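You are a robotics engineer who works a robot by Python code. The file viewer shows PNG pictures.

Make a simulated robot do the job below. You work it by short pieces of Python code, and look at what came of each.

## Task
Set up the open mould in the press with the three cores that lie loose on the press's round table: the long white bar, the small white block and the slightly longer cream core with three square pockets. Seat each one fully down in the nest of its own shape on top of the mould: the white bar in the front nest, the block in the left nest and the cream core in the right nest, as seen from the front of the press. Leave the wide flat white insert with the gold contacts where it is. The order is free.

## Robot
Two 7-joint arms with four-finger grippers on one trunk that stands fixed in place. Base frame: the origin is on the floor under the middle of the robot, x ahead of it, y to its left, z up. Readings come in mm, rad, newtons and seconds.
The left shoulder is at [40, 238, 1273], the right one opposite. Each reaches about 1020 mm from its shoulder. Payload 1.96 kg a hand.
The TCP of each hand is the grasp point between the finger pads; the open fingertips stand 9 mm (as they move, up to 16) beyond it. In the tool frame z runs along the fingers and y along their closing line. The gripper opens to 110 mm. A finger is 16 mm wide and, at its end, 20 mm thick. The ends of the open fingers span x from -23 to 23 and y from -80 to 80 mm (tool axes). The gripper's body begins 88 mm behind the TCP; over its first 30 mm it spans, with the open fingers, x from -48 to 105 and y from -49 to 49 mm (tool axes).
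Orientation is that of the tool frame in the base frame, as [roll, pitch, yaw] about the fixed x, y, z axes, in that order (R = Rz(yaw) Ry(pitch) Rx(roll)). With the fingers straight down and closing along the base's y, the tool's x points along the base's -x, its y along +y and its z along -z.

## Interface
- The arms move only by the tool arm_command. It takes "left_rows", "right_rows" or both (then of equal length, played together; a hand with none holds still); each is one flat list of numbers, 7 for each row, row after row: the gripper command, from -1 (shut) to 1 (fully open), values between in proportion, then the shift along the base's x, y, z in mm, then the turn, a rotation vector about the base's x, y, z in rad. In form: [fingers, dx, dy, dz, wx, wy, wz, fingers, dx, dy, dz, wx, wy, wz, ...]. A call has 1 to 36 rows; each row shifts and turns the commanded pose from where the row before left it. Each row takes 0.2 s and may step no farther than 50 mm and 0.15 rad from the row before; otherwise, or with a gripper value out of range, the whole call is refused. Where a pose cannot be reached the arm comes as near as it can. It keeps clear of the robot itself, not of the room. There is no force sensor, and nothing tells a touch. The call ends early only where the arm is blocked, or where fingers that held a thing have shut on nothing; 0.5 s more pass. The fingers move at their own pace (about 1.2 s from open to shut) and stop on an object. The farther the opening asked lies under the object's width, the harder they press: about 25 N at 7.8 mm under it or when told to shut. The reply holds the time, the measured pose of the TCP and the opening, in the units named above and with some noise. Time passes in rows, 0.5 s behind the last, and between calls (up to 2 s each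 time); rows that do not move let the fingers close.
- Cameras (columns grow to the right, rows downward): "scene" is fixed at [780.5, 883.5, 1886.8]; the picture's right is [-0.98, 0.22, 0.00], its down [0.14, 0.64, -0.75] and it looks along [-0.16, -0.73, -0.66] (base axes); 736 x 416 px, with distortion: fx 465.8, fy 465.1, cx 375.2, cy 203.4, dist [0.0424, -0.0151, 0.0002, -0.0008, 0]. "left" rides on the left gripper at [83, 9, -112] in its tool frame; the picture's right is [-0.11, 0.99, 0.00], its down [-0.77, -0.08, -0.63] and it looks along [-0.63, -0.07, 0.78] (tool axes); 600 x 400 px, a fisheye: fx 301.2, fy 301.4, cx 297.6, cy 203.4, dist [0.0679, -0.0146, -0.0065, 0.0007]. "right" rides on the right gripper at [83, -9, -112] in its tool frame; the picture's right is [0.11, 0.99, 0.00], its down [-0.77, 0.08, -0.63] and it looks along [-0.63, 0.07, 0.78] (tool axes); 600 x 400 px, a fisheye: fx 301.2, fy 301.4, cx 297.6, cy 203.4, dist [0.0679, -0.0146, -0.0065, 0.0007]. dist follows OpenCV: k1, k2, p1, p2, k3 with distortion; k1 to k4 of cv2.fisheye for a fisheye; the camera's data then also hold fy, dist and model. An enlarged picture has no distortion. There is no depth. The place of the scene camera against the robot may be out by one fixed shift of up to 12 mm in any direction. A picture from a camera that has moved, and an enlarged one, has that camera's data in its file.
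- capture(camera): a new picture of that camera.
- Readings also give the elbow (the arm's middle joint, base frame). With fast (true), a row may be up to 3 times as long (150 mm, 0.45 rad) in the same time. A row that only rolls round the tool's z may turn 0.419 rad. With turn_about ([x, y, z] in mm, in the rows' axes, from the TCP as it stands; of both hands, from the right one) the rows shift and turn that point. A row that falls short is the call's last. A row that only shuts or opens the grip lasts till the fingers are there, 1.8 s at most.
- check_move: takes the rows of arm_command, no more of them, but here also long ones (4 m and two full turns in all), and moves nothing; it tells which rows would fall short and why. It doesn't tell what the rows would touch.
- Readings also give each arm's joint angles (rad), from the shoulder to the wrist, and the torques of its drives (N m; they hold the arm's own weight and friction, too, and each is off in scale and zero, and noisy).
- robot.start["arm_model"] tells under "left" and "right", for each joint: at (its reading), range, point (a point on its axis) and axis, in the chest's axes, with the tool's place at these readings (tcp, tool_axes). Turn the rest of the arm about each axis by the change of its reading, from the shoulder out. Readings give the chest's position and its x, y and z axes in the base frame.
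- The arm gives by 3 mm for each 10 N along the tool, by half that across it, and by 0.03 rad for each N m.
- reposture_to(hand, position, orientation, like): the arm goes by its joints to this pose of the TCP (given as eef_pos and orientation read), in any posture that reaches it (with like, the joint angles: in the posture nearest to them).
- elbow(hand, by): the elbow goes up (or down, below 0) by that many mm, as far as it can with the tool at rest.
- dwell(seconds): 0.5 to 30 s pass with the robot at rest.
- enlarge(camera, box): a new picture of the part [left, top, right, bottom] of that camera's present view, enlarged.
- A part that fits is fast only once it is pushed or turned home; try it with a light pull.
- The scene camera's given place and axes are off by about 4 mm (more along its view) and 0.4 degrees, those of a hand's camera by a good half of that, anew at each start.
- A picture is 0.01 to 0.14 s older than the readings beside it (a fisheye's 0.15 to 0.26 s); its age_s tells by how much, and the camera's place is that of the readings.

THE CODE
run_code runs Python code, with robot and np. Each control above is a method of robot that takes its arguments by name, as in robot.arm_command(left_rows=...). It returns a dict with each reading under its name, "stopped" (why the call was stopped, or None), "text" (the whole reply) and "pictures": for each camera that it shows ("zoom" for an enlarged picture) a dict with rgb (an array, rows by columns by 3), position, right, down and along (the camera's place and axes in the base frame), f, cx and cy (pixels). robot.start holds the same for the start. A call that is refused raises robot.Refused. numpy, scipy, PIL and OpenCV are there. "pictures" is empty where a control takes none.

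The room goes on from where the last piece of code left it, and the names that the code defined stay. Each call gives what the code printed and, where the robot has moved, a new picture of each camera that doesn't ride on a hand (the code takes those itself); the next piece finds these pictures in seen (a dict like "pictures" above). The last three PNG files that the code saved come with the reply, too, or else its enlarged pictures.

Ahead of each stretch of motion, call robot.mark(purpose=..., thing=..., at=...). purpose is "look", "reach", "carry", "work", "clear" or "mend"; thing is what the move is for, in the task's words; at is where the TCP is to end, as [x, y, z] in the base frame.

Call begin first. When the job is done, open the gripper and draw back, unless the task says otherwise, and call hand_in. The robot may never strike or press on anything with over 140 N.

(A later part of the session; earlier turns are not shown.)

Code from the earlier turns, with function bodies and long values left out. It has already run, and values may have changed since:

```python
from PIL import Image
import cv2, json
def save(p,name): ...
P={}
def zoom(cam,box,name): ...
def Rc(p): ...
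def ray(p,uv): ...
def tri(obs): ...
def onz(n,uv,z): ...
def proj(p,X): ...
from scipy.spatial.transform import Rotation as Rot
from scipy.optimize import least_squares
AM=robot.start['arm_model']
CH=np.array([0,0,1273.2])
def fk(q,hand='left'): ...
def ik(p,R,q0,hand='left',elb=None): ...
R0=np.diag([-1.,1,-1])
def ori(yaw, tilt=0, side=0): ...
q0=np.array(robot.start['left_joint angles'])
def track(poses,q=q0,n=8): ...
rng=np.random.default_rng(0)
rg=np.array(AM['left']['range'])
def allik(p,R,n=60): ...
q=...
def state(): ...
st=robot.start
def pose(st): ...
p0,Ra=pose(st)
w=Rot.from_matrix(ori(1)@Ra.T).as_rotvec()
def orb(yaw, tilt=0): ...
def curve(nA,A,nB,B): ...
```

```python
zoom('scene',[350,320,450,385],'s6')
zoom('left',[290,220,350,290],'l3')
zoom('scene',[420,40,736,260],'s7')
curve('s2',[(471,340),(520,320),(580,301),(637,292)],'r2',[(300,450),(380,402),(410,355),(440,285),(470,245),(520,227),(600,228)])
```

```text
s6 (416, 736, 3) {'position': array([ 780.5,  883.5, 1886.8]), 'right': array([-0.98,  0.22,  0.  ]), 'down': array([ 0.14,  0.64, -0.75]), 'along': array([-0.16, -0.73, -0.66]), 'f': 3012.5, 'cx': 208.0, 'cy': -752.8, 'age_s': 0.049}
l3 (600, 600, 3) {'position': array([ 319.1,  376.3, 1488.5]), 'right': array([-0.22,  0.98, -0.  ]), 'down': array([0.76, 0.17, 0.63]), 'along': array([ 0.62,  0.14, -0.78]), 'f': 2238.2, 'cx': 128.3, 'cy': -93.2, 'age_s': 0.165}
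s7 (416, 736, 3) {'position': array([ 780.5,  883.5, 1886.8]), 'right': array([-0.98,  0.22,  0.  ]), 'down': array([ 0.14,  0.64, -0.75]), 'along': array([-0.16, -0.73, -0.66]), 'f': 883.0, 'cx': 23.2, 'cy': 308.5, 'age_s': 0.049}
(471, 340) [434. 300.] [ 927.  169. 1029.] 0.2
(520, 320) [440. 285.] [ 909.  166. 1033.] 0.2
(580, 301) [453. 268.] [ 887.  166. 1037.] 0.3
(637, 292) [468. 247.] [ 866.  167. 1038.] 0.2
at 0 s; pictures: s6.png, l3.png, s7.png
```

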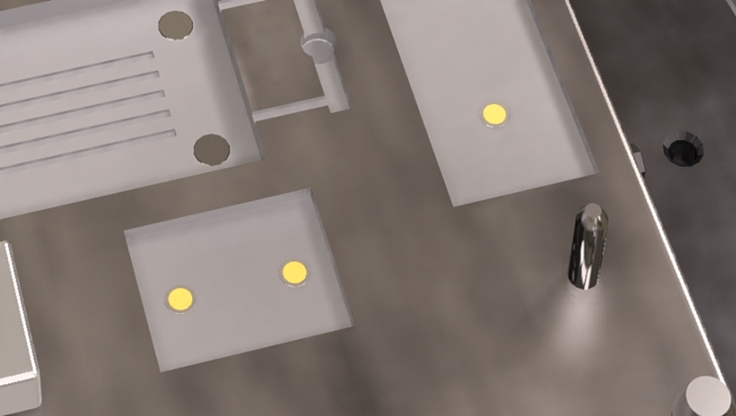

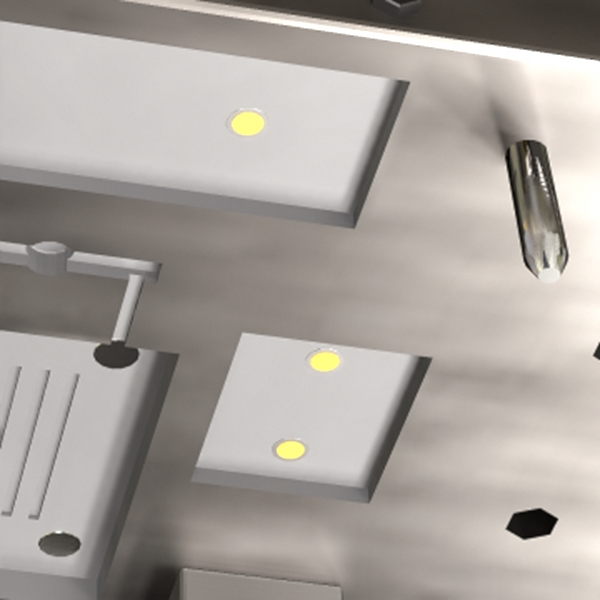

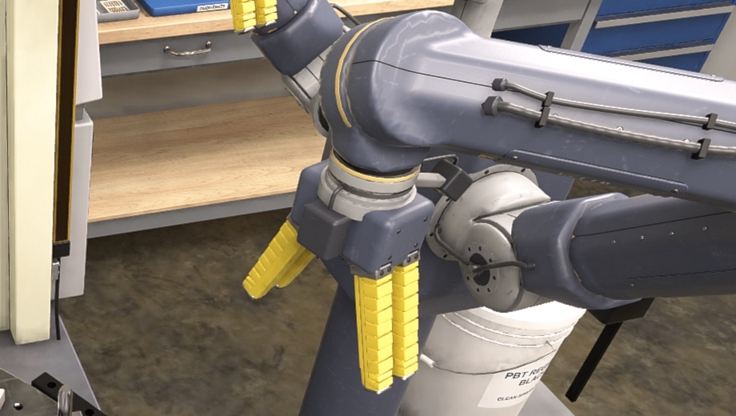

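```python
TILT=47
Rb=orb(-3.3,TILT); p1=np.array([590,225,1370.])
q1,e1,e2=ik(p1,Rb,np.array([2.55,0.7,-2.15,2.05,-1.86,1.3,0.89])); print(q1,e1,e2)
robot.mark(purpose='reach',thing='long white bar',at=[970,101,1046])
try:
    st=robot.reposture_to(hand='left',position=p1.tolist(),orientation=Rot.from_matrix(Rb).as_euler('xyz').tolist(),like=q1.tolist())
    print(st['text'])
    def cap(name,cam='left'):
        r=robot.capture(camera=cam); p=r['pictures'][cam]; P[name]=p; save(p,name+'.png'); return r
    r=cap('l10'); print(r['text'])
except robot.Refused as e: print('refused',e)
```

```text
[ 2.59  0.76 -2.16  2.09 -2.01  1.25  0.93] 5.243577534516543e-05 3.142650055873358e-07
refused it found no way there; nothing moved
at 0 s; pictures: scene
```

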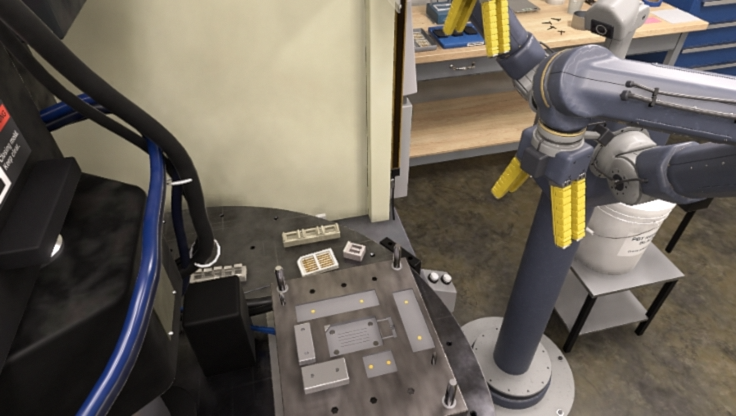

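```python
def ik3(p,R,g,q3):
    def f(x):
        q=np.r_[x[:2],q3,x[2:]]; pp,RR,_=fk(q)
        return np.r_[pp-p,300*Rot.from_matrix(RR@R.T).as_rotvec()]
    idx=[0,1,3,4,5,6]
    s=least_squares(f,np.clip(np.array(g)[idx],rg[idx,0]+1e-3,rg[idx,1]-1e-3),bounds=(rg[idx,0],rg[idx,1]))
    return np.r_[s.x[:2],q3,s.x[2:]],np.linalg.norm(s.fun)
def lin(q1,q0=q0):
    pa=fk(q0)[0];pb=fk(q1)[0];d=pb-pa;dev=0;zm=1e9;xs=None
    for s in np.linspace(0,1,21):
        pp=fk(q0+(q1-q0)*s)[0];t=np.clip((pp-pa)@d/(d@d),0,1);dev=max(dev,np.linalg.norm(pp-pa-t*d))
        if pp[2]<zm: zm=pp[2];xs=pp
    return round(dev),round(min(pa[2],pb[2])-zm),xs.round()
for p in [(590,225,1370),(590,225,1300),(500,250,1300),(520,200,1270),(500,300,1340),(560,280,1450),(560,280,1520),(500,330,1400)]:
  for q3 in [-1.0,-1.3,-1.6,-2.0,-2.4]:
    q,e=ik3(np.array(p,float),Rb,[2.0,0.8,q3,2.05,-2,1.6,0.8],q3)
    print(p,q,round(e,1),lin(q),fk(q)[2][3].round())
```

```text
(590, 225, 1370) [ 1.73  0.76 -1.    2.09 -2.76  2.29  0.27] 0.0 (191, 137, array([ 473.,  488., 1233.])) [ 372.  524. 1345.]
(590, 225, 1370) [ 1.95  0.83 -1.3   2.09 -2.49  1.98  0.52] 0.0 (185, 134, array([ 480.,  474., 1236.])) [ 336.  544. 1400.]
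(590, 225, 1370) [ 2.17  0.85 -1.6   2.09 -2.31  1.73  0.68] 0.0 (184, 135, array([ 469.,  482., 1235.])) [ 301.  549. 1452.]
(590, 225, 1370) [ 2.47  0.8  -2.    2.09 -2.1   1.4   0.86] 0.0 (183, 141, array([ 491.,  448., 1229.])) [ 255.  536. 1523.]
(590, 225, 1370) [ 2.74  0.65 -2.4   2.09 -1.87  1.02  1.02] 0.0 (184, 150, array([ 501.,  425., 1220.])) [ 204.  490. 1600.]
(590, 225, 1300) [ 1.58  0.8  -1.    2.2  -2.83  2.23  0.35] 0.0 (212, 103, array([ 488.,  463., 1197.])) [ 369.  535. 1294.]
(590, 225, 1300) [ 1.8   0.86 -1.3   2.2  -2.6   1.95  0.6 ] 0.0 (207, 101, array([ 494.,  449., 1199.])) [ 341.  554. 1354.]
(590, 225, 1300) [ 2.04  0.88 -1.6   2.2  -2.44  1.71  0.78] 0.0 (206, 102, array([ 484.,  459., 1198.])) [ 315.  559. 1410.]
(590, 225, 1300) [ 2.34  0.83 -2.    2.2  -2.27  1.39  0.99] 0.0 (206, 106, array([ 484.,  455., 1194.])) [ 278.  546. 1486.]
(590, 225, 1300) [ 2.62  0.69 -2.4   2.2  -2.12  1.03  1.22] 0.0 (207, 115, array([ 519.,  398., 1185.])) [ 237.  501. 1571.]
(500, 250, 1300) [ 1.67  0.93 -1.    2.44 -2.68  2.27  0.48] 0.0 (179, 82, array([ 430.,  443., 1218.])) [ 323.  577. 1320.]
(500, 250, 1300) [ 1.91  0.99 -1.3   2.44 -2.5   2.    0.69] 0.0 (178, 81, array([ 437.,  433., 1219.])) [ 291.  591. 1370.]
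(500, 250, 1300) [ 2.15  1.01 -1.6   2.44 -2.38  1.78  0.84] 0.0 (179, 83, array([ 432.,  444., 1217.])) [ 262.  595. 1417.]
(500, 250, 1300) [ 2.47  0.97 -2.    2.44 -2.25  1.5   1.02] 0.0 (181, 87, array([ 436.,  444., 1213.])) [ 222.  585. 1481.]
(500, 250, 1300) [ 2.77  0.83 -2.4   2.44 -2.15  1.16  1.22] 0.0 (183, 94, array([ 451.,  432., 1206.])) [ 177.  550. 1558.]
(520, 200, 1270) [ 1.58  0.79 -1.    2.42 -2.86  2.37  0.47] 6.9 (202, 87, array([ 450.,  429., 1185.])) [ 371.  533. 1293.]
(520, 200, 1270) [ 1.8   0.84 -1.3   2.43 -2.67  2.09  0.75] 0.0 (201, 85, array([ 457.,  414., 1185.])) [ 348.  547. 1355.]
(520, 200, 1270) [ 2.05  0.86 -1.6   2.43 -2.51  1.82  0.96] 0.0 (198, 83, array([ 452.,  424., 1187.])) [ 319.  553. 1416.]
(520, 200, 1270) [ 2.37  0.81 -2.    2.43 -2.36  1.49  1.2 ] 0.0 (197, 84, array([ 458.,  421., 1186.])) [ 278.  539. 1497.]
(520, 200, 1270) [ 2.67  0.65 -2.4   2.43 -2.26  1.1   1.47] 0.0 (197, 87, array([ 477.,  403., 1183.])) [ 229.  488. 1587.]
(500, 300, 1340) [ 1.76  1.06 -1.    2.35 -2.52  2.16  0.39] 0.0 (164, 85, array([ 424.,  468., 1255.])) [ 274.  610. 1337.]
(500, 300, 1340) [ 2.    1.11 -1.3   2.35 -2.37  1.94  0.54] 0.0 (167, 88, array([ 413.,  480., 1252.])) [ 242.  620. 1375.]
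(500, 300, 1340) [ 2.24  1.12 -1.6   2.35 -2.26  1.76  0.65] 0.0 (170, 93, array([ 422.,  471., 1247.])) [ 215.  622. 1411.]
(500, 300, 1340) [ 2.57  1.09 -2.    2.35 -2.14  1.52  0.78] 0.0 (175, 101, array([ 423.,  473., 1239.])) [ 178.  616. 1461.]
(500, 300, 1340) [ 2.86  0.97 -2.4   2.35 -2.01  1.23  0.91] 0.0 (175, 110, array([ 452.,  434., 1230.])) [ 137.  591. 1524.]
(560, 280, 1450) [ 1.91  0.86 -1.    2.   -2.61  2.32  0.13] 0.0 (172, 92, array([ 435.,  523., 1286.])) [ 327.  554. 1395.]
(560, 280, 1450) [ 2.13  0.92 -1.3   2.   -2.35  2.03  0.34] 0.0 (168, 93, array([ 441.,  512., 1285.])) [ 286.  570. 1436.]
(560, 280, 1450) [ 2.35  0.93 -1.6   2.   -2.16  1.79  0.47] 0.0 (168, 97, array([ 451.,  499., 1281.])) [ 248.  574. 1476.]
(560, 280, 1450) [ 2.64  0.89 -2.    2.   -1.94  1.49  0.59] 0.0 (166, 106, array([ 450.,  494., 1272.])) [ 197.  564. 1531.]
(560, 280, 1450) [ 2.9   0.76 -2.4   2.   -1.68  1.15  0.67] 0.0 (162, 118, array([ 455.,  477., 1260.])) [ 143.  527. 1594.]
(560, 280, 1520) [ 2.03  0.79 -1.    1.83 -2.65  2.43 -0.03] 0.0 (178, 69, array([ 424.,  550., 1308.])) [ 330.  532. 1438.]
(560, 280, 1520) [ 2.23  0.85 -1.3   1.83 -2.34  2.12  0.2 ] 0.0 (171, 70, array([ 430.,  538., 1307.])) [ 285.  549. 1475.]
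(560, 280, 1520) [ 2.44  0.86 -1.6   1.83 -2.1   1.86  0.33] 0.0 (167, 75, array([ 440.,  524., 1303.])) [ 242.  553. 1512.]
(560, 280, 1520) [ 2.72  0.82 -2.    1.83 -1.83  1.55  0.44] 0.0 (163, 85, array([ 436.,  518., 1293.])) [ 186.  541. 1562.]
(560, 280, 1520) [ 2.96  0.69 -2.4   1.83 -1.52  1.22  0.47] 0.0 (155, 99, array([ 464.,  477., 1279.])) [ 128.  502. 1619.]
(500, 330, 1400) [ 1.89  1.08 -1.    2.22 -2.44  2.2   0.24] 0.0 (158, 88, array([ 408.,  502., 1290.])) [ 256.  615. 1363.]
(500, 330, 1400) [ 2.12  1.13 -1.3   2.22 -2.28  1.99  0.38] 0.0 (161, 91, array([ 413.,  496., 1286.])) [ 222.  624. 1395.]
(500, 330, 1400) [ 2.36  1.14 -1.6   2.22 -2.16  1.81  0.47] 0.0 (165, 98, array([ 404.,  504., 1280.])) [ 192.  626. 1425.]
(500, 330, 1400) [ 2.68  1.11 -2.    2.22 -2.02  1.57  0.57] 0.0 (167, 108, array([ 421.,  486., 1270.])) [ 153.  620. 1468.]
(500, 330, 1400) [ 2.97  1.   -2.4   2.21 -1.85  1.29  0.67] 1.6 (167, 121, array([ 431.,  475., 1257.])) [ 109.  598. 1524.]
at 0 s; pictures: none, as the robot has not moved
```

```python
from scipy.optimize import minimize
def linc(q1):
    pa=fk(q0)[0];pb=fk(q1)[0];d=pb-pa;o=[]
    for s in np.linspace(0.1,0.9,9):
        pp=fk(q0+(q1-q0)*s)[0];t=np.clip((pp-pa)@d/(d@d),0,1)
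        o+= [185-np.linalg.norm(pp-pa-t*d), 40-(min(pa[2],pb[2])-pp[2])]
    return np.array(o)/100
for pd,wR,g in [((560,280,1380),200,[1.9,1.1,-1.2,2.2,-2.4,2.1,0.3]),((480,340,1380),200,[1.9,1.1,-1.2,2.2,-2.4,2.1,0.3]),((520,310,1380),60,[1.9,1.1,-1.2,2.2,-2.4,2.1,0.3]),((520,310,1380),600,[1.9,1.1,-1.2,2.2,-2.4,2.1,0.3]),((520,310,1380),200,[2.6,1.1,-2.2,2.2,-2.0,1.3,0.6])]:
  for q3max in [-1.2,-1.7]:
    def cost(q):
        pp,RR,_=fk(q); return (np.sum((pp-pd)**2)+wR**2*np.sum(Rot.from_matrix(RR@Rb.T).as_rotvec()**2))/1e4
    b=[(l+0.15,h-0.15) for l,h in rg]; b[1]=(0,1.35); b[2]=(-2.4,q3max); b[4]=(-2.6,0)
    s=minimize(cost,g,bounds=b,constraints={'type':'ineq','fun':linc},method='SLSQP')
    pp,RR,pts=fk(s.x); print(pd,wR,s.x,pp.round(),RR[:,2],Rot.from_matrix(RR@Rb.T).as_rotvec(),lin(s.x),pts[3].round())
```

```text
(560, 280, 1380) 200 [ 1.72  1.31 -1.2   2.24 -2.02  1.39  0.43] [ 529.  323. 1294.] [ 0.67 -0.36 -0.64] [-0.22  0.01 -0.24] (164, 40, array([ 460.,  468., 1254.])) [ 182.  658. 1306.]
(560, 280, 1380) 200 [ 2.11  1.33 -1.7   2.25 -1.88  1.21  0.46] [ 521.  316. 1272.] [ 0.62 -0.4  -0.68] [-0.25  0.07 -0.27] (179, 40, array([ 462.,  454., 1232.])) [ 162.  660. 1341.]
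(480, 340, 1380) 200 [ 1.87  1.35 -1.2   2.33 -2.04  1.71  0.38] [ 464.  348. 1308.] [ 0.63 -0.23 -0.74] [-0.13  0.11 -0.14] (153, 40, array([ 408.,  465., 1268.])) [ 158.  663. 1323.]
(480, 340, 1380) 200 [ 2.27  1.35 -1.7   2.36 -1.92  1.55  0.46] [ 454.  333. 1285.] [ 0.57 -0.25 -0.78] [-0.14  0.18 -0.16] (168, 40, array([ 410.,  444., 1245.])) [ 141.  663. 1353.]
(520, 310, 1380) 60 [ 1.87  1.35 -1.2   2.02 -1.4   1.18  0.07] [ 510.  322. 1414.] [ 0.57 -0.7  -0.43] [-0.5  -0.08 -0.53] (121, 40, array([ 427.,  488., 1338.])) [ 158.  663. 1322.]
(520, 310, 1380) 60 [ 2.02  1.35 -1.7   1.91 -0.87  1.07 -0.43] [ 522.  310. 1331.] [ 0.31 -0.87 -0.38] [-0.69  0.08 -0.75] (127, 41, array([ 439.,  455., 1290.])) [ 158.  663. 1325.]
(520, 310, 1380) 600 [ 1.76  1.35 -1.2   2.36 -2.29  1.7   0.43] [ 496.  370. 1284.] [ 0.72 -0.1  -0.69] [-0.04  0.01 -0.04] (175, 40, array([ 425.,  490., 1244.])) [ 162.  663. 1309.]
(520, 310, 1380) 600 [ 2.17  1.35 -1.7   2.36 -2.13  1.54  0.51] [ 486.  355. 1260.] [ 0.64 -0.15 -0.75] [-0.07  0.11 -0.08] (187, 40, array([ 427.,  469., 1220.])) [ 149.  663. 1342.]
(520, 310, 1380) 200 [ 1.79  1.35 -1.2   2.3  -2.03  1.51  0.41] [ 496.  339. 1304.] [ 0.67 -0.3  -0.68] [-0.18  0.03 -0.2 ] (157, 40, array([ 433.,  469., 1264.])) [ 161.  663. 1313.]
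(520, 310, 1380) 200 [ 2.19  1.35 -1.7   2.3  -1.9   1.36  0.46] [ 489.  327. 1280.] [ 0.61 -0.33 -0.72] [-0.2   0.12 -0.22] (173, 40, array([ 437.,  452., 1240.])) [ 148.  663. 1344.]
at 0 s; pictures: none, as the robot has not moved
```

```python
pd=(520,310,1390);wR=105
def cost(q):
    pp,RR,_=fk(q); return (np.sum((pp-pd)**2)+wR**2*np.sum(Rot.from_matrix(RR@Rb.T).as_rotvec()**2))/1e4
b=[(l+0.15,h-0.15) for l,h in rg]; b[1]=(0,1.33); b[2]=(-2.4,-1.6); b[4]=(-2.6,0)
s=minimize(cost,[2.0,1.3,-1.7,2.1,-1.5,1.2,0.1],bounds=b,constraints={'type':'ineq','fun':linc},method='SLSQP')
pp,RR,pts=fk(s.x); print(s.x,pp.round(),RR[:,2],lin(s.x),pts[3].round())
def cap(name,cam='left'):
    r=robot.capture(camera=cam); p=r['pictures'][cam]; P[name]=p; save(p,name+'.png'); return r
if pp[2]>1290 and lin(s.x)[2][0]<480:
  try:
    st=robot.reposture_to(hand='left',position=pp.tolist(),orientation=Rot.from_matrix(RR).as_euler('xyz').tolist(),like=s.x.tolist())
    print(st['text']); cmd=[pp.copy(),RR.copy(),1.0]
    r=cap('l10'); print(r['text'])
  except robot.Refused as e: print('refused',e)
```

```text
[ 2.08  1.33 -1.6   2.1  -1.53  1.3   0.16] [ 503.  317. 1307.] [ 0.45 -0.56 -0.69] (152, 40, array([ 445.,  448., 1267.])) [ 160.  660. 1340.]
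time_s: 6.3
left_eef_pos: [501.3, 316.9, 1306.2]
left_orientation: [2.616, -0.637, -0.124]
left_finger_gap: 110.0
left_joint angles: [2.011, 1.328, -1.513, 2.096, -1.546, 1.33, 0.159]
left_joint torques: [11.76, -8.26, 9.77, -4.07, 0.04, -1.05, -0.1]
left_elbow: [163.6, 661.9, 1336.4]
right_eef_pos: [365.9, 0.8, 1507.9]
right_orientation: [3.139, -0.001, -2.818]
right_finger_gap: 110.0
right_joint angles: [2.407, 0.25, -1.388, 1.545, -1.656, 2.433, -2.876]
right_joint torques: [18.24, 3.04, 7.89, -7.82, 0.02, -0.1, -0.01]
right_elbow: [331.3, -314.2, 1598.0]
chest position: [0.3, 0.0, 1273.4]
chest axes: [[1.0, 0.0, 0.0], [0.0, 1.0, 0.0001], [0.0, -0.0001, 1.0]]
taken
at 6 s; pictures: scene, l10.png
```

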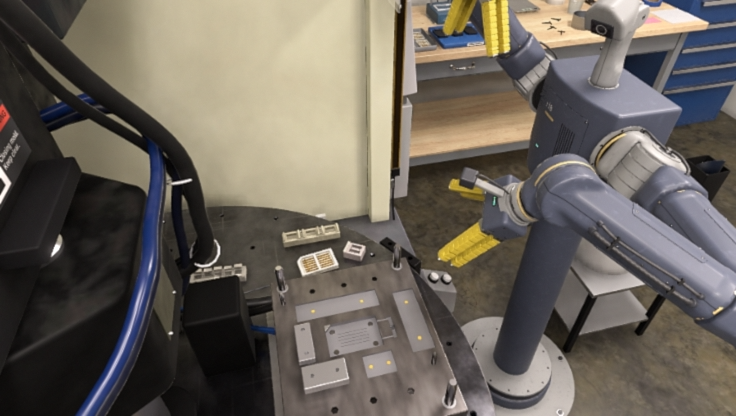

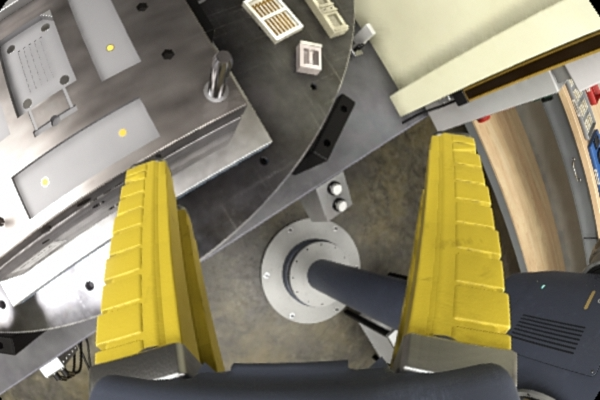

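```python
from scipy.interpolate import CubicSpline, PchipInterpolator
from scipy.spatial.transform import Slerp
def g_of(gap): return float(np.clip(gap/55.-1,-1,1))
def plan(wps,vmax=40,wmax=0.12,start=None,nmin=2):
    # wps: list of (pos,R,grip); flowing path through them
    c=start or cmd
    ps=np.array([c[0]]+[np.array(w[0],float) for w in wps]); Rs=Rot.from_matrix([c[1]]+[w[1] for w in wps]); gs=[c[2]]+[w[2] for w in wps]
    seg=[max(np.linalg.norm(ps[i+1]-ps[i])/vmax,(Rs[i+1]*Rs[i].inv()).magnitude()/wmax,1e-3) for i in range(len(wps))]
    t=np.r_[0,np.cumsum(seg)]; f=PchipInterpolator(t,ps); sl=Slerp(t,Rs)
    n=max(nmin,int(np.ceil(t[-1])))
    while True:
        k=np.arange(n); v=np.minimum(1,np.minimum((k+0.8)/2.8,(n-1-k+0.7)/3.2)); u=np.r_[0,np.cumsum(v)]; u=np.clip(u/u[-1]*t[-1],0,t[-1])
        X=f(u); RR=sl(u); d=np.diff(X,axis=0); w=(RR[1:]*RR[:-1].inv()).as_rotvec()
        if np.linalg.norm(d,axis=1).max()<=vmax*1.15 and np.linalg.norm(w,axis=1).max()<=wmax*1.15: break
        n+=1
    g=np.interp(u[1:],t,gs)
    return np.c_[g,d,w],X,RR
def go(wps,check=False,**k):
    global st,cmd
    rows,X,RR=plan(wps,**k)
    if check:
        print(len(rows),robot.check_move(left_rows=rows.ravel().tolist())['text']); return X,RR
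    st=robot.arm_command(left_rows=rows.ravel().tolist())
    cmd=[X[-1].copy(),RR[-1].as_matrix(),float(rows[-1,0])]
    rep(len(rows))
def rep(n=0):
    p,R=pose(st)
    print('rows',n,'stopped',st['stopped'],'t',st['time_s'],'pos',p,'err',p-cmd[0],'rot err deg',np.degrees(Rot.from_matrix(R@cmd[1].T).as_rotvec()),'gap',st['left_finger_gap'])
    print('  q',np.array(st['left_joint angles']),'tau',np.array(st['left_joint torques']),'elbow',st['left_elbow'])
def grip(g):
    global st
    st=robot.arm_command(left_rows=[g,0,0,0,0,0,0]); cmd[2]=g; rep(1)
def zoom(cam,box,name):
    r=robot.enlarge(camera=cam,box=box); p=r['pictures']['zoom']; P[name]=p; save(p,name+'.png'); return p
zoom('left',[0,80,170,250],'l11'); zoom('left',[235,0,365,130],'l12'); zoom('left',[60,0,180,120],'l13')
def longrows(wps,c=None):
    c=c or cmd; p,R=c[0],c[1]; out=[]
    for w in wps:
        out+=[w[2],*(np.array(w[0])-p),*Rot.from_matrix(w[1]@R.T).as_rotvec()]; p,R=np.array(w[0],float),w[1]
    return out
g=g_of(62)
Rp=orb(-88.3,TILT)
W=[((640,170,1300),Rb,g),((800,108,1220),Rb,g),((945,102,1105),Rb,g),((970,101,1046),Rb,g),((945,102,1105),Rb,g),((800,130,1310),orb(-15,TILT),g),((650,300,1330),orb(-60,TILT),g),((609,436,1290),Rp,g),((609,436,1215),Rp,g),((609,450,1300),Rp,g),((680,200,1310),orb(-10),g),((740,30,1160),orb(1),g),((752,14,1038),orb(1),g),((740,40,1180),orb(1),g),((720,200,1290),orb(1),g),((735,366,1280),orb(1),g),((735,366,1208),orb(1),g),((735,366,1290),orb(1),g),((660,150,1290),orb(-25),g),((654,98,1038),orb(-30),g),((660,150,1290),orb(-25),g),((685,496,1290),orb(1),g),((685,496,1208),orb(1),g)]
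print(robot.check_move(left_rows=longrows(W))['text'])
q=np.array(st['left_joint angles']); track([(w[0],w[1]) for w in W],q);
```

```text
every row is in reach
[ 640.  170. 1300.] [ 2.1   0.71 -1.74  2.04 -2.4   1.57  0.89] 0.0 0.0 elbow [ 351.  502. 1448.] wrist [ 474.  180. 1455.]
[ 800.  108. 1220.] [ 1.86  0.45 -1.76  1.54 -2.44  1.33  0.82] 0.0 0.0 elbow [ 438.  401. 1383.] wrist [ 634.  118. 1375.]
[ 945.  102. 1105.] [ 1.59  0.18 -1.68  0.81 -2.29  0.99  0.53] 0.0 0.0 elbow [ 481.  286. 1279.] wrist [ 779.  112. 1260.]
[ 970.  101. 1046.] [ 1.49  0.06 -1.63  0.51 -2.21  0.86  0.38] 0.0 0.0 elbow [ 482.  231. 1236.] wrist [ 804.  111. 1201.]
[ 945.  102. 1105.] [ 1.59  0.18 -1.68  0.81 -2.29  0.99  0.53] 0.0 0.0 elbow [ 481.  286. 1279.] wrist [ 779.  112. 1260.]
[ 800.  130. 1310.] [ 1.93  0.52 -1.66  1.46 -2.17  1.27  0.44] 0.0 0.0 elbow [ 415.  430. 1412.] wrist [ 639.  173. 1465.]
[ 650.  300. 1330.] [ 1.87  1.02 -1.45  1.58 -1.46  1.42 -0.85] 0.0 0.0 elbow [ 287.  598. 1354.] wrist [ 567.  444. 1485.]
[ 609.  436. 1290.] [ 1.87  1.06 -1.57  1.17 -1.41  2.05 -1.94] 0.0 0.0 elbow [ 274.  608. 1345.] wrist [ 604.  603. 1445.]
[ 609.  436. 1215.] [ 1.74  1.11 -1.56  1.25 -1.35  1.9  -1.93] 0.0 0.0 elbow [ 264.  619. 1311.] wrist [ 604.  603. 1370.]
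[ 609.  450. 1300.] [ 1.89  1.05 -1.59  1.12 -1.44  2.11 -2.  ] 0.0 0.0 elbow [ 275.  606. 1352.] wrist [ 604.  617. 1455.]
[ 680.  200. 1310.] [ 2.08  0.44 -1.82  1.17 -1.88  2.15 -0.21] 0.0 0.0 elbow [ 405.  397. 1469.] wrist [ 680.  200. 1538.]
[ 740.   30. 1160.] [ 1.8   0.1  -1.74  0.89 -1.94  1.95  0.16] 0.0 0.0 elbow [ 473.  248. 1369.] wrist [ 740.   30. 1388.]
[ 752.   14. 1038.] [ 1.62  0.05 -1.74  0.83 -1.98  1.79  0.23] 0.0 0.0 elbow [ 483.  229. 1291.] wrist [ 752.   14. 1266.]
[ 740.   40. 1180.] [ 1.83  0.11 -1.75  0.88 -1.93  1.98  0.13] 0.0 0.0 elbow [ 470.  253. 1381.] wrist [ 740.   40. 1408.]
[ 720.  200. 1290.] [ 2.03  0.37 -1.83  1.   -1.91  2.14 -0.12] 0.0 0.0 elbow [ 425.  367. 1452.] wrist [ 720.  200. 1518.]
[ 735.  366. 1280.] [ 2.03  0.52 -1.95  0.85 -1.93  2.15 -0.44] 0.0 0.0 elbow [ 403.  431. 1440.] wrist [ 735.  366. 1508.]
[ 735.  366. 1208.] [ 1.93  0.59 -1.89  0.99 -1.93  2.02 -0.29] 0.0 0.0 elbow [ 404.  458. 1400.] wrist [ 735.  366. 1436.]
[ 735.  366. 1290.] [ 2.05  0.51 -1.96  0.82 -1.93  2.17 -0.47] 0.0 0.0 elbow [ 403.  426. 1446.] wrist [ 735.  366. 1518.]
[ 660.  150. 1290.] [ 2.05  0.41 -1.77  1.28 -1.86  2.09 -0.3 ] 0.0 0.0 elbow [ 414.  385. 1462.] wrist [ 660.  150. 1518.]
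[ 654.   98. 1038.] [ 1.66  0.4  -1.74  1.47 -2.01  1.74  0.01] 0.0 0.0 elbow [ 459.  380. 1306.] wrist [ 654.   98. 1266.]
[ 660.  150. 1290.] [ 2.05  0.41 -1.77  1.28 -1.86  2.09 -0.3 ] 0.0 0.0 elbow [ 414.  385. 1462.] wrist [ 660.  150. 1518.]
[ 685.  496. 1290.] [ 2.12  0.72 -2.03  0.91 -1.97  2.18 -0.62] 0.0 0.0 elbow [ 348.  508. 1444.] wrist [ 685.  496. 1518.]
[ 685.  496. 1208.] [ 2.    0.81 -1.96  1.06 -1.96  2.03 -0.45] 0.0 0.0 elbow [ 344.  536. 1398.] wrist [ 685.  496. 1436.]
at 6 s; pictures: scene, l11.png, l12.png, l13.png
```

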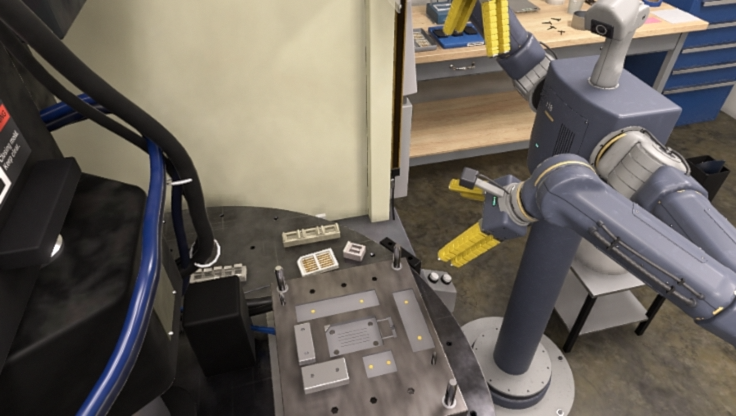

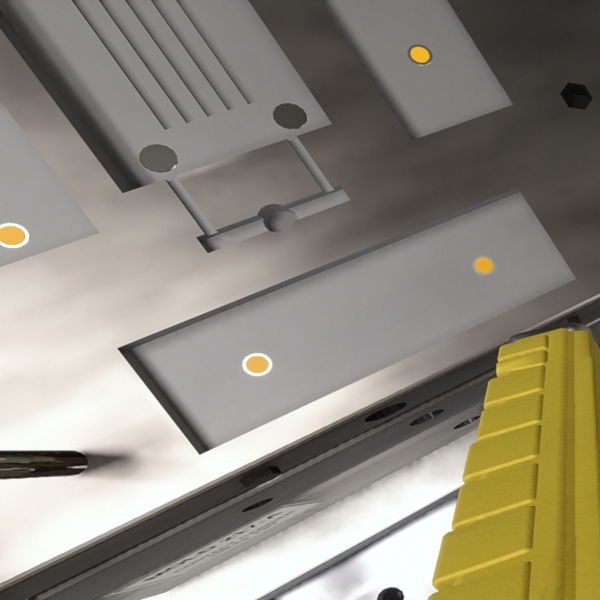

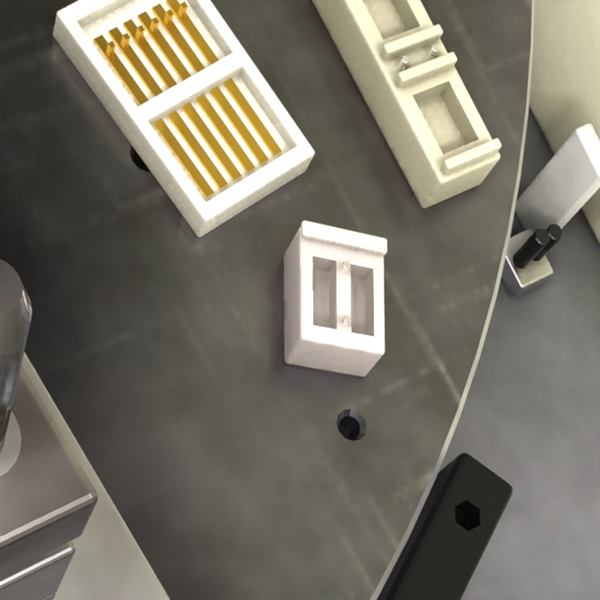

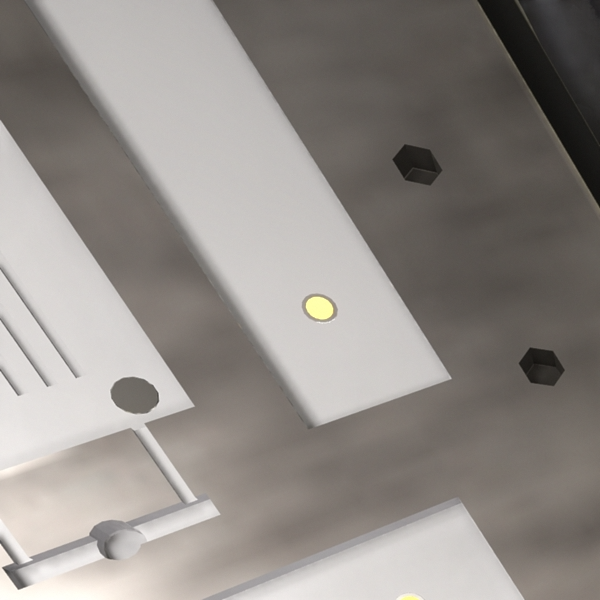

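```python
def frames(q,hand='left'):
    m=AM[hand]; R=np.eye(3); t=np.zeros(3); out=[]
    for i in range(7):
        p=np.array(m['point'][i]);a=np.array(m['axis'][i]);a=a/np.linalg.norm(a)
        out.append((R@p+t+CH,R@a))
        Ri=Rot.from_rotvec(a*(q[i]-m['at'][i])).as_matrix()
        t=R@(p-Ri@p)+t; R=R@Ri
    return out
def spheres(q):
    F=frames(q); w=F[5][0]; a5=F[4][1]; a6=F[5][1]; n=a6-a5*(a5@a6); n/=np.linalg.norm(n)
    S=[(w,50),(w+a6*45,52)]+[(w+a5*s+n*o,r) for s,o,r in [(70,42,45),(120,36,45),(180,25,48),(240,12,50),(300,0,52)]]+[(F[3][0],62)]
    return S
def draw_arm(name,q):
    p=P[name]; im=p['rgb'].copy(); F=frames(q)
    for c,r in spheres(q):
        uv=proj(p,c)[0]; z=((c-p['position'])@Rc(p))[2]
        cv2.circle(im,tuple(uv.astype(int)),int(r*p['f']/z),(0,255,0),1)
    a,b=proj(p,np.array([F[5][0],F[3][0]])).astype(int); cv2.line(im,tuple(a),tuple(b),(255,0,0),1)
    Image.fromarray(im).save(name+'_o.png')
zoom('scene',[420,130,736,330],'s8')
draw_arm('s7',q0); draw_arm('s8',np.array(st['left_joint angles']))
OB=[('FR',(605,299),1246),('BR',(829,305),1246),('FL',(597,580),1249),('BL',(822,587),1249)]
def clear(q):
    o={}
    for nm,xy,zt in OB:
        o[nm]=round(min(np.linalg.norm(c-[*xy,min(zt,max(1189,c[2]))])-r-8 for c,r in spheres(q)))
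    o['mould']=round(min(np.linalg.norm(c-np.clip(c,[575,277,1015],[850,610,1189]))-r for c,r in spheres(q)))
    return o
for p,R in [((970,101,1046),Rb),((752,14,1038),orb(1)),((654,98,1038),orb(-30))]:
    for q3 in [-1.3,-1.6,-1.9,-2.2,-2.5]:
        q,e=ik3(np.array(p,float),R,[1.6,0.2,q3,1,-2,1.4,0.2],q3); print(p,q,round(e,1),fk(q)[2][3].round(),clear(q))
```

```text
(970, 101, 1046) [ 1.42  0.05 -1.3   0.51 -2.51  0.95  0.29] 0.0 [ 480.  229. 1214.] {'FR': 20, 'BR': 100, 'FL': 287, 'BL': 362, 'mould': 7}
(970, 101, 1046) [ 1.48  0.06 -1.6   0.51 -2.24  0.87  0.38] 0.0 [ 482.  231. 1234.] {'FR': 18, 'BR': 100, 'FL': 284, 'BL': 360, 'mould': 14}
(970, 101, 1046) [ 1.55  0.05 -1.9   0.51 -1.95  0.77  0.44] 0.0 [ 483.  228. 1253.] {'FR': 22, 'BR': 100, 'FL': 288, 'BL': 363, 'mould': 34}
(970, 101, 1046) [ 1.61  0.02 -2.2   0.51 -1.64  0.67  0.48] 0.0 [ 483.  218. 1271.] {'FR': 34, 'BR': 102, 'FL': 301, 'BL': 368, 'mould': 54}
(970, 101, 1046) [ 1.66 -0.03 -2.5   0.51 -1.28  0.57  0.46] 0.0 [ 482.  204. 1285.] {'FR': 52, 'BR': 102, 'FL': 321, 'BL': 373, 'mould': 74}
(752, 14, 1038) [ 1.46  0.04 -1.3   0.83 -2.54  2.09  0.07] 0.0 [ 482.  226. 1233.] {'FR': 46, 'BR': 187, 'FL': 302, 'BL': 406, 'mould': 29}
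(752, 14, 1038) [ 1.57  0.06 -1.6   0.83 -2.15  1.88  0.19] 0.0 [ 484.  231. 1273.] {'FR': 44, 'BR': 185, 'FL': 298, 'BL': 401, 'mould': 53}
(752, 14, 1038) [ 1.68  0.04 -1.9   0.83 -1.78  1.69  0.26] 0.0 [ 482.  224. 1312.] {'FR': 67, 'BR': 189, 'FL': 310, 'BL': 413, 'mould': 92}
(752, 14, 1038) [ 1.78 -0.01 -2.2   0.83 -1.41  1.52  0.26] 0.0 [ 476.  205. 1347.] {'FR': 105, 'BR': 198, 'FL': 336, 'BL': 434, 'mould': 135}
(752, 14, 1038) [ 1.86 -0.1  -2.5   0.83 -1.03  1.39  0.2 ] 0.0 [ 468.  176. 1374.] {'FR': 139, 'BR': 204, 'FL': 372, 'BL': 456, 'mould': 169}
(654, 98, 1038) [ 1.4   0.39 -1.3   1.47 -2.52  2.19 -0.24] 0.0 [ 457.  376. 1209.] {'FR': -12, 'BR': 175, 'FL': 178, 'BL': 332, 'mould': 2}
(654, 98, 1038) [ 1.58  0.41 -1.6   1.47 -2.16  1.87 -0.05] 0.0 [ 460.  383. 1275.] {'FR': -1, 'BR': 172, 'FL': 172, 'BL': 327, 'mould': 44}
(654, 98, 1038) [ 1.76  0.38 -1.9   1.47 -1.84  1.59  0.05] 0.0 [ 458.  372. 1341.] {'FR': 30, 'BR': 173, 'FL': 197, 'BL': 343, 'mould': 84}
(654, 98, 1038) [ 1.92  0.29 -2.2   1.47 -1.51  1.32  0.08] 0.0 [ 451.  341. 1404.] {'FR': 67, 'BR': 176, 'FL': 250, 'BL': 375, 'mould': 115}
(654, 98, 1038) [ 2.07  0.16 -2.5   1.47 -1.12  1.07  0.  ] 0.0 [ 440.  288. 1459.] {'FR': 99, 'BR': 177, 'FL': 323, 'BL': 407, 'mould': 124}
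at 6 s; pictures: s8.png, s7_o.png, s8_o.png
```

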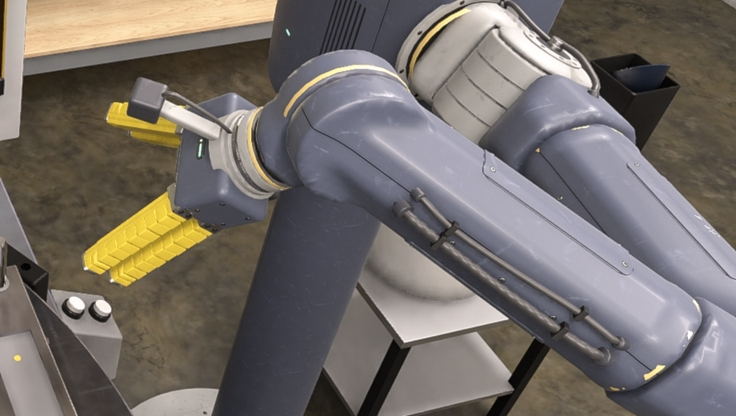

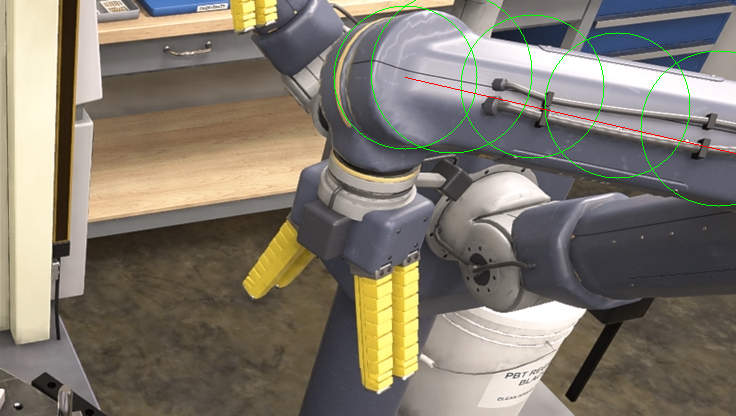

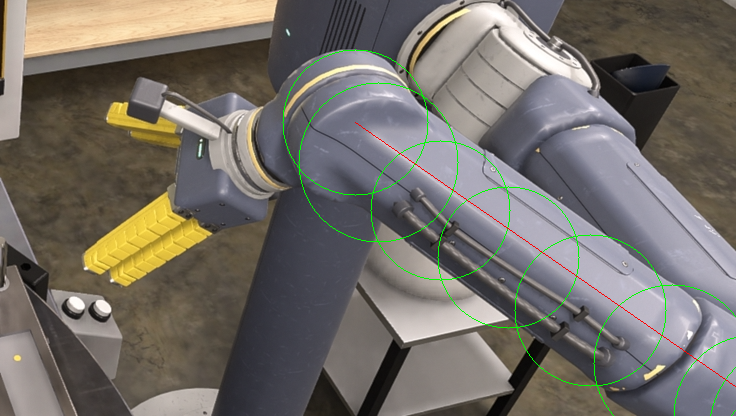

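```python
robot.mark(purpose='reach',thing='long white bar',at=[970,101,1046])
Rm=Slerp([0,1],Rot.from_matrix([cmd[1],Rb]))(0.55).as_matrix()
go([((600,195,1300),Rm,g_of(80)),((735,125,1255),Rb,g_of(58))])
cap('l20'); print(clear(np.array(st['left_joint angles'])))
```

```text
rows 10 stopped None t 9.0 pos [ 733.3  126.3 1255.2] err [-1.7  1.3  0.2] rot err deg [-0.06  0.02 -0.03] gap 58.8
  q [ 1.98  0.55 -1.79  1.77 -2.41  1.41  0.89] tau [24.67 -2.73 10.61 -3.96 -1.1  -0.6  -0.13] elbow [405.6, 438.6, 1421.0]
{'FR': 167, 'BR': 294, 'FL': 224, 'BL': 389, 'mould': 214}
at 9 s; pictures: scene, l20.png
```

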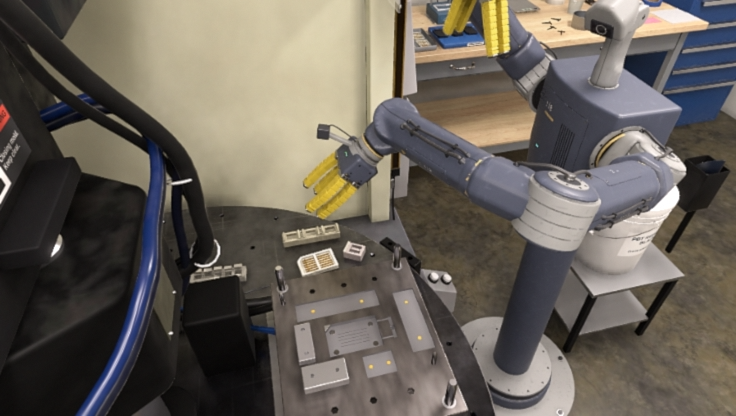

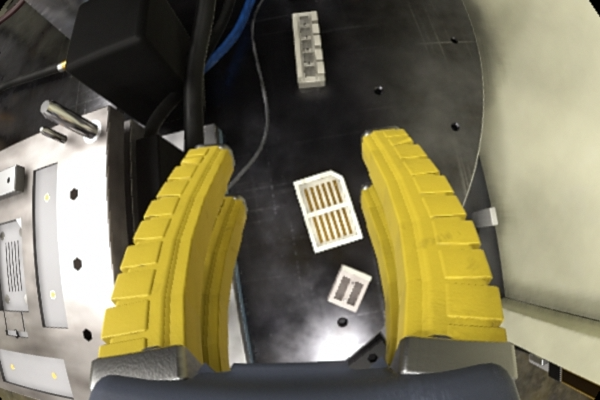

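```python
zoom('left',[0,150,130,350],'l23');zoom('left',[350,20,480,150],'l24')
zoom('left',[255,0,365,110],'l21'); zoom('left',[295,225,405,335],'l22'); zoom('scene',[285,115,405,230],'s9')
```

```text
at 9 s; pictures: l21.png, l22.png, s9.png
```

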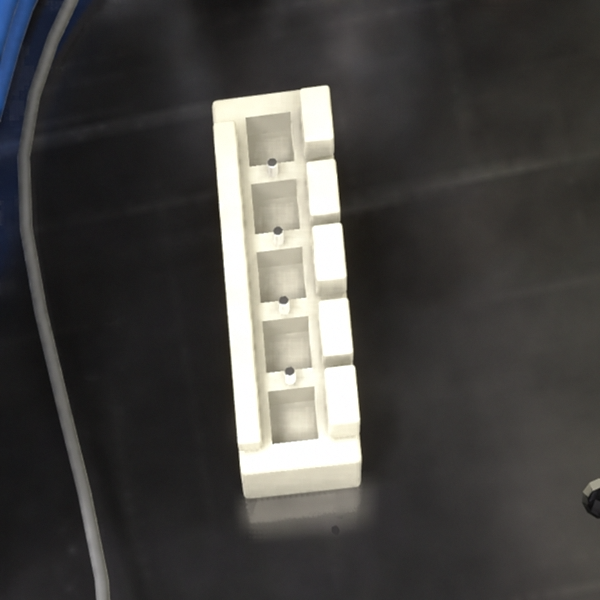

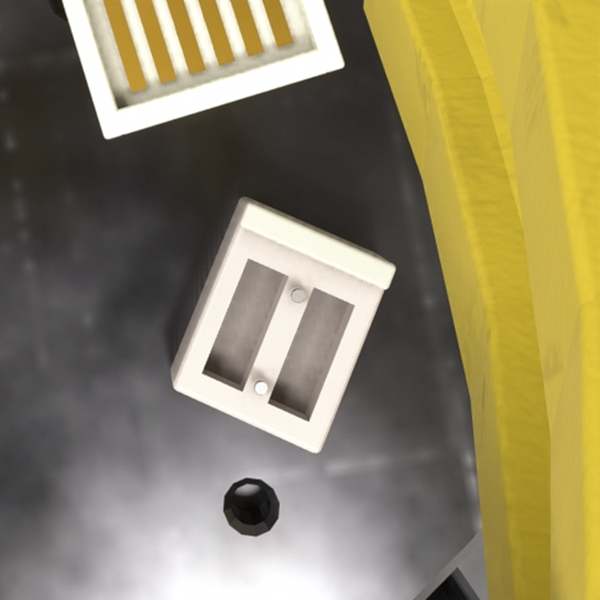

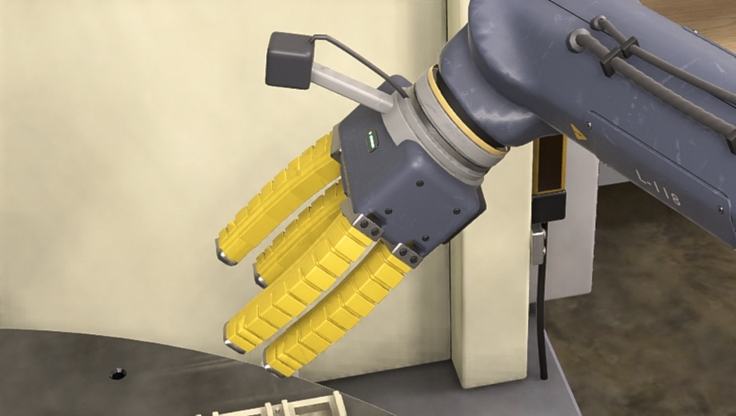

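```python
save(P['l23'],'l23.png'); save(P['l24'],'l24.png'); cap('r10','right');
```

```text
at 9 s; pictures: l23.png, l24.png, r10.png
```

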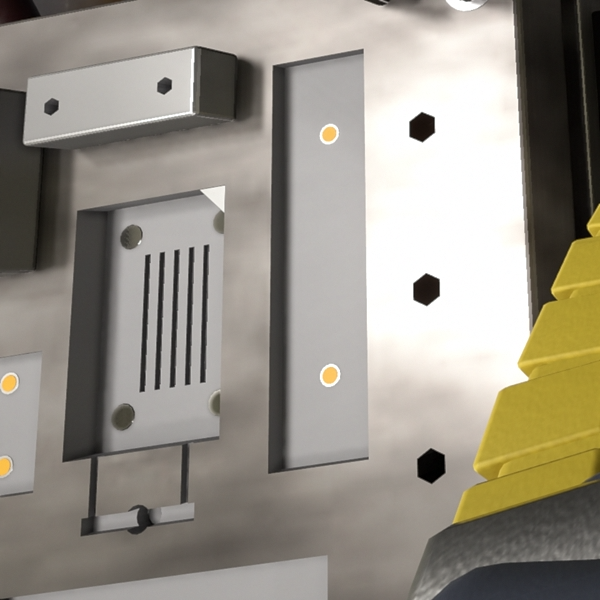

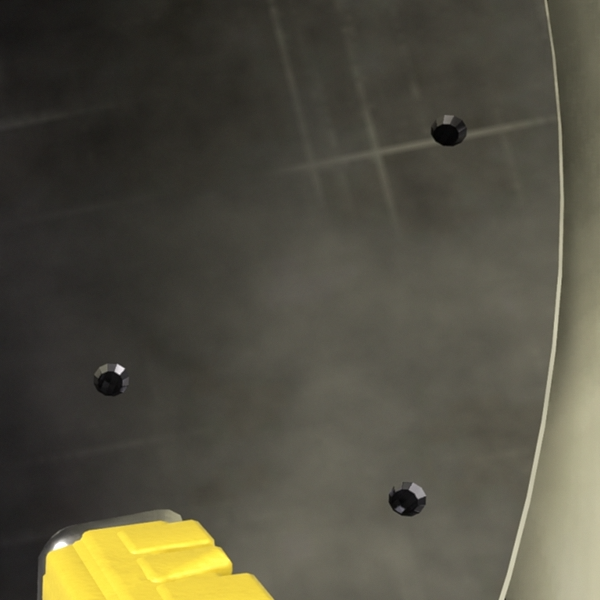

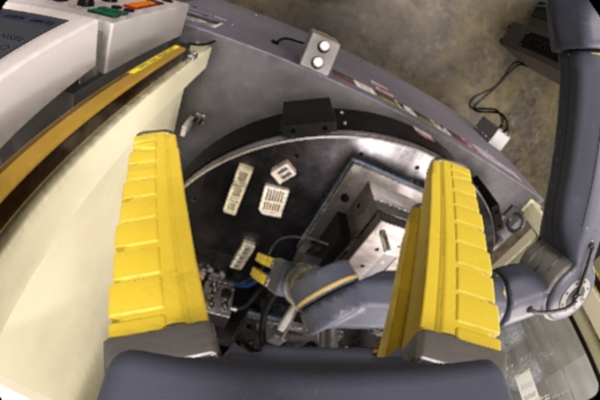

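```python
def blob(n,uv,kind,r=22):
    im=P[n]['rgb'].astype(float); u,v=int(round(uv[0])),int(round(uv[1]))
    x0,y0=max(0,u-r),max(0,v-r); w=im[y0:v+r+1,x0:u+r+1]
    if kind=='y':
        m=w[...,0]-w[...,2]; bg=np.median(m); m=np.clip((m-bg)/(m.max()-bg)*2-0.5,0,1)
    yy,xx=np.mgrid[:m.shape[0],:m.shape[1]]
    return (x0+(m*xx).sum()/m.sum(),y0+(m*yy).sum()/m.sum())
OBS={
'dFR':[('s3',(500,103)),('l1',(206,167)),('l11',(484,265))],
'dFL':[('s6',(494,114)),('l3',(247,123)),('l11',(257,364))],
'dRf':[('s3',(357,100.5)),('l1',(142.5,276)),('l13',(320,307)),('l23',(330,375))],
'dRb':[('s3',(201,133)),('l1',(130.5,381)),('l23',(329,133))],
'dLf':[('s6',(294,272)),('l3',(324,361))],
'dLb':[('s6',(180,299)),('l3',(290,450)),('l23',(9,382))]}
for k in OBS: OBS[k]=[(n,blob(n,uv,'y')) for n,uv in OBS[k]]
OBS.update({
'hex1':[('s3',(398,29)),('l1',(54.5,221.5)),('l13',(541.5,366.5)),('l23',(431,465.5))],
'hex2':[('s3',(299,48.5)),('l1',(53,303.5)),('l13',(417,164)),('l23',(426.5,289.5))],
'hex3':[('s3',(198,68.5)),('l1',(51.5,373)),('l23',(422,127))],
'h1':[('s1',(634,256)),('r1',(460,163)),('l2',(409,124)),('l12',(351.5,424.5)),('l22',(251,506.5))],
'h2':[('s2',(524,48)),('r4',(133.5,85)),('l2',(321,570)),('l24',(111,380))],
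'h3':[('s1',(61,38)),('l2',(88,455)),('r2',(61,49)),('l24',(407,498.5))],
'F1':[('s3',(520,58)),('l1',(149,131)),('l11',(576,278))],
'F2':[('s6',(598,173)),('l3',(409,82)),('l11',(200,454))],
'F3':[('s6',(454,207)),('l3',(354,228)),('l11',(118,348))],
'F4':[('s3',(455,71)),('l1',(143,197)),('l13',(457,497))],
'R1':[('s3',(400,61)),('l1',(105,236)),('l13',(451,379)),('l23',(369,459))],
'R2':[('s3',(414,114)),('l1',(186,246)),('l13',(309,428)),('l23',(268,473))],
'R3':[('s3',(151,167)),('l1',(160,421)),('l23',(273,65))],
'R4':[('s3',(144,113)),('l1',(93,414)),('l23',(364,49))],
'L1':[('s6',(311,187)),('l3',(242,332)),('l11',(98,234))],
'L2':[('s6',(353,326)),('l3',(432,357))],
'L3':[('s6',(161,372)),('l3',(369,503))],
'L4':[('s6',(123,230)),('l3',(191,482))],
'bp1':[('s1',(508,208.5)),('l22',(298,295)),('l2',(362,250)),('l12',(345,265))],
'bp2':[('s1',(558.5,220)),('l22',(261,387)),('l2',(382,217)),('l12',(346,320))],
})
def camkey(n): return n[0]
def posekey(n): return tuple(np.round(np.array(P[n]['position'])/4).astype(int))
def groups():
    G=[];idx={}
    for n in sorted({n for o in OBS.values() for n,_ in o}):
        if n[0]!='l': continue
        for i,c in enumerate(G):
            if np.linalg.norm(c-P[n]['position'])<2.0: idx[n]=i;break
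        else: G.append(np.array(P[n]['position'])); idx[n]=len(G)-1
    return G,idx
def corr(p,d):
    R=Rc(p); q=dict(p); q['position']=np.array(p['position'])+R@d[:3]; R2=R@Rot.from_rotvec(d[3:]).as_matrix()
    q['right'],q['down'],q['along']=R2.T; return q
def BA(verbose=True):
    global CAL,PT
    G,idx=groups(); keys=list(OBS); X0=np.array([tri(OBS[k])[0] for k in keys]); ng=len(G)
    sig=np.r_[[7]*3,[0.007]*3,[2]*3,[0.004]*3,[2]*3,[0.004]*3,np.tile([0.35]*3+[0.0008]*3,ng)]
    def f(x,det=False):
        c=x[:len(sig)]*sig; X=x[len(sig):].reshape(-1,3); D={'s':c[:6],'l':c[6:12],'r':c[12:18]}; C={}; r=[]
        for i,k in enumerate(keys):
            for n,uv in OBS[k]:
                if n not in C:
                    C[n]=corr(P[n],D[n[0]]+(c[18+6*idx[n]:24+6*idx[n]] if n in idx else 0)); C[n]['R']=Rc(C[n])
                p=C[n]; q=(X[i]-p['position'])@p['R']; e=np.array([p['cx']+p['f']*q[0]/q[2],p['cy']+p['f']*q[1]/q[2]])-uv
                if det and np.linalg.norm(e)>1.5: print('  res',k,n,e)
                r.append(e/0.7)
        return np.r_[np.concatenate(r),x[:len(sig)]]
    s=least_squares(f,np.r_[np.zeros(len(sig)),X0.ravel()],loss='soft_l1',f_scale=2,max_nfev=30)
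    c=s.x[:len(sig)]*sig; CAL={'s':c[:6],'l':c[6:12],'r':c[12:18]}; PT=dict(zip(keys,s.x[len(sig):].reshape(-1,3)))
    f(s.x,True)
    for k,v in CAL.items(): print(k,v[:3],np.degrees(v[3:]))
    for i in range(ng): print(' view',G[i],c[18+6*i:21+6*i],np.degrees(c[21+6*i:24+6*i]))
    print('rms',np.sqrt(np.mean(s.fun**2)))
    if verbose:
        for k in keys: print(k,PT[k])
BA()
for n in ['l20','l21','l22','l23','l24']: print(P[n]['position'],np.array(P[n]['along'])*1000)
```

```text
res R2 s3 [ 1.17 -1.97]
  res L1 l11 [ 0.65 -1.39]
s [-0.86 -0.05 -3.67] [0.26 0.27 0.09]
l [-1.63  1.04 -0.58] [ 0.07 -0.   -0.15]
r [-0.53  0.53 -1.13] [-0.07 -0.09 -0.28]
 view [ 319.1  376.3 1488.5] [-0.03 -0.06  0.16] [0.02 0.02 0.  ]
 view [ 515.   364.5 1436.6] [-0.11  0.03 -0.05] [-0.02 -0.05  0.02]
 view [ 709.3  119.2 1391.8] [ 0.09  0.06 -0.13] [ 0.    0.03 -0.03]
rms 0.5486752758634484
dFR [ 607.16  383.51 1187.69]
dFL [ 605.03  460.84 1187.72]
dRf [ 686.59  363.3  1187.68]
dRb [ 776.58  365.48 1187.79]
dLf [ 668.24  493.75 1187.7 ]
dLb [ 698.29  494.55 1187.71]
hex1 [ 652.72  320.47 1191.52]
hex2 [ 712.65  322.   1191.55]
hex3 [ 772.46  323.41 1191.58]
h1 [ 608.73  106.59 1021.48]
h2 [ 900.93   12.35 1021.38]
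h3 [ 836.51  -84.4  1021.73]
F1 [ 587.9   357.29 1191.59]
F2 [ 584.68  485.99 1191.42]
F3 [ 624.21  487.06 1191.44]
F4 [ 627.38  358.63 1192.04]
R1 [ 657.14  343.77 1191.3 ]
R2 [ 656.39  381.35 1191.36]
R3 [ 805.99  385.24 1191.43]
R4 [ 806.65  347.6  1191.27]
L1 [ 658.61  473.63 1191.71]
L2 [ 658.03  513.48 1191.31]
L3 [ 707.55  514.81 1191.6 ]
L4 [ 708.77  474.99 1191.81]
bp1 [ 659.27   90.38 1045.34]
bp2 [ 640.25  101.65 1045.38]
[ 709.3  119.2 1391.8] [ 142.8   59.1 -987.9]
[ 709.3  119.2 1391.8] [ 142.8   59.1 -987.9]
[ 709.3  119.2 1391.8] [ 142.8   59.1 -987.9]
[ 709.3  119.2 1391.8] [ 142.8   59.1 -987.9]
[ 709.3  119.2 1391.8] [ 142.8   59.1 -987.9]
at 9 s; pictures: none, as the robot has not moved
```

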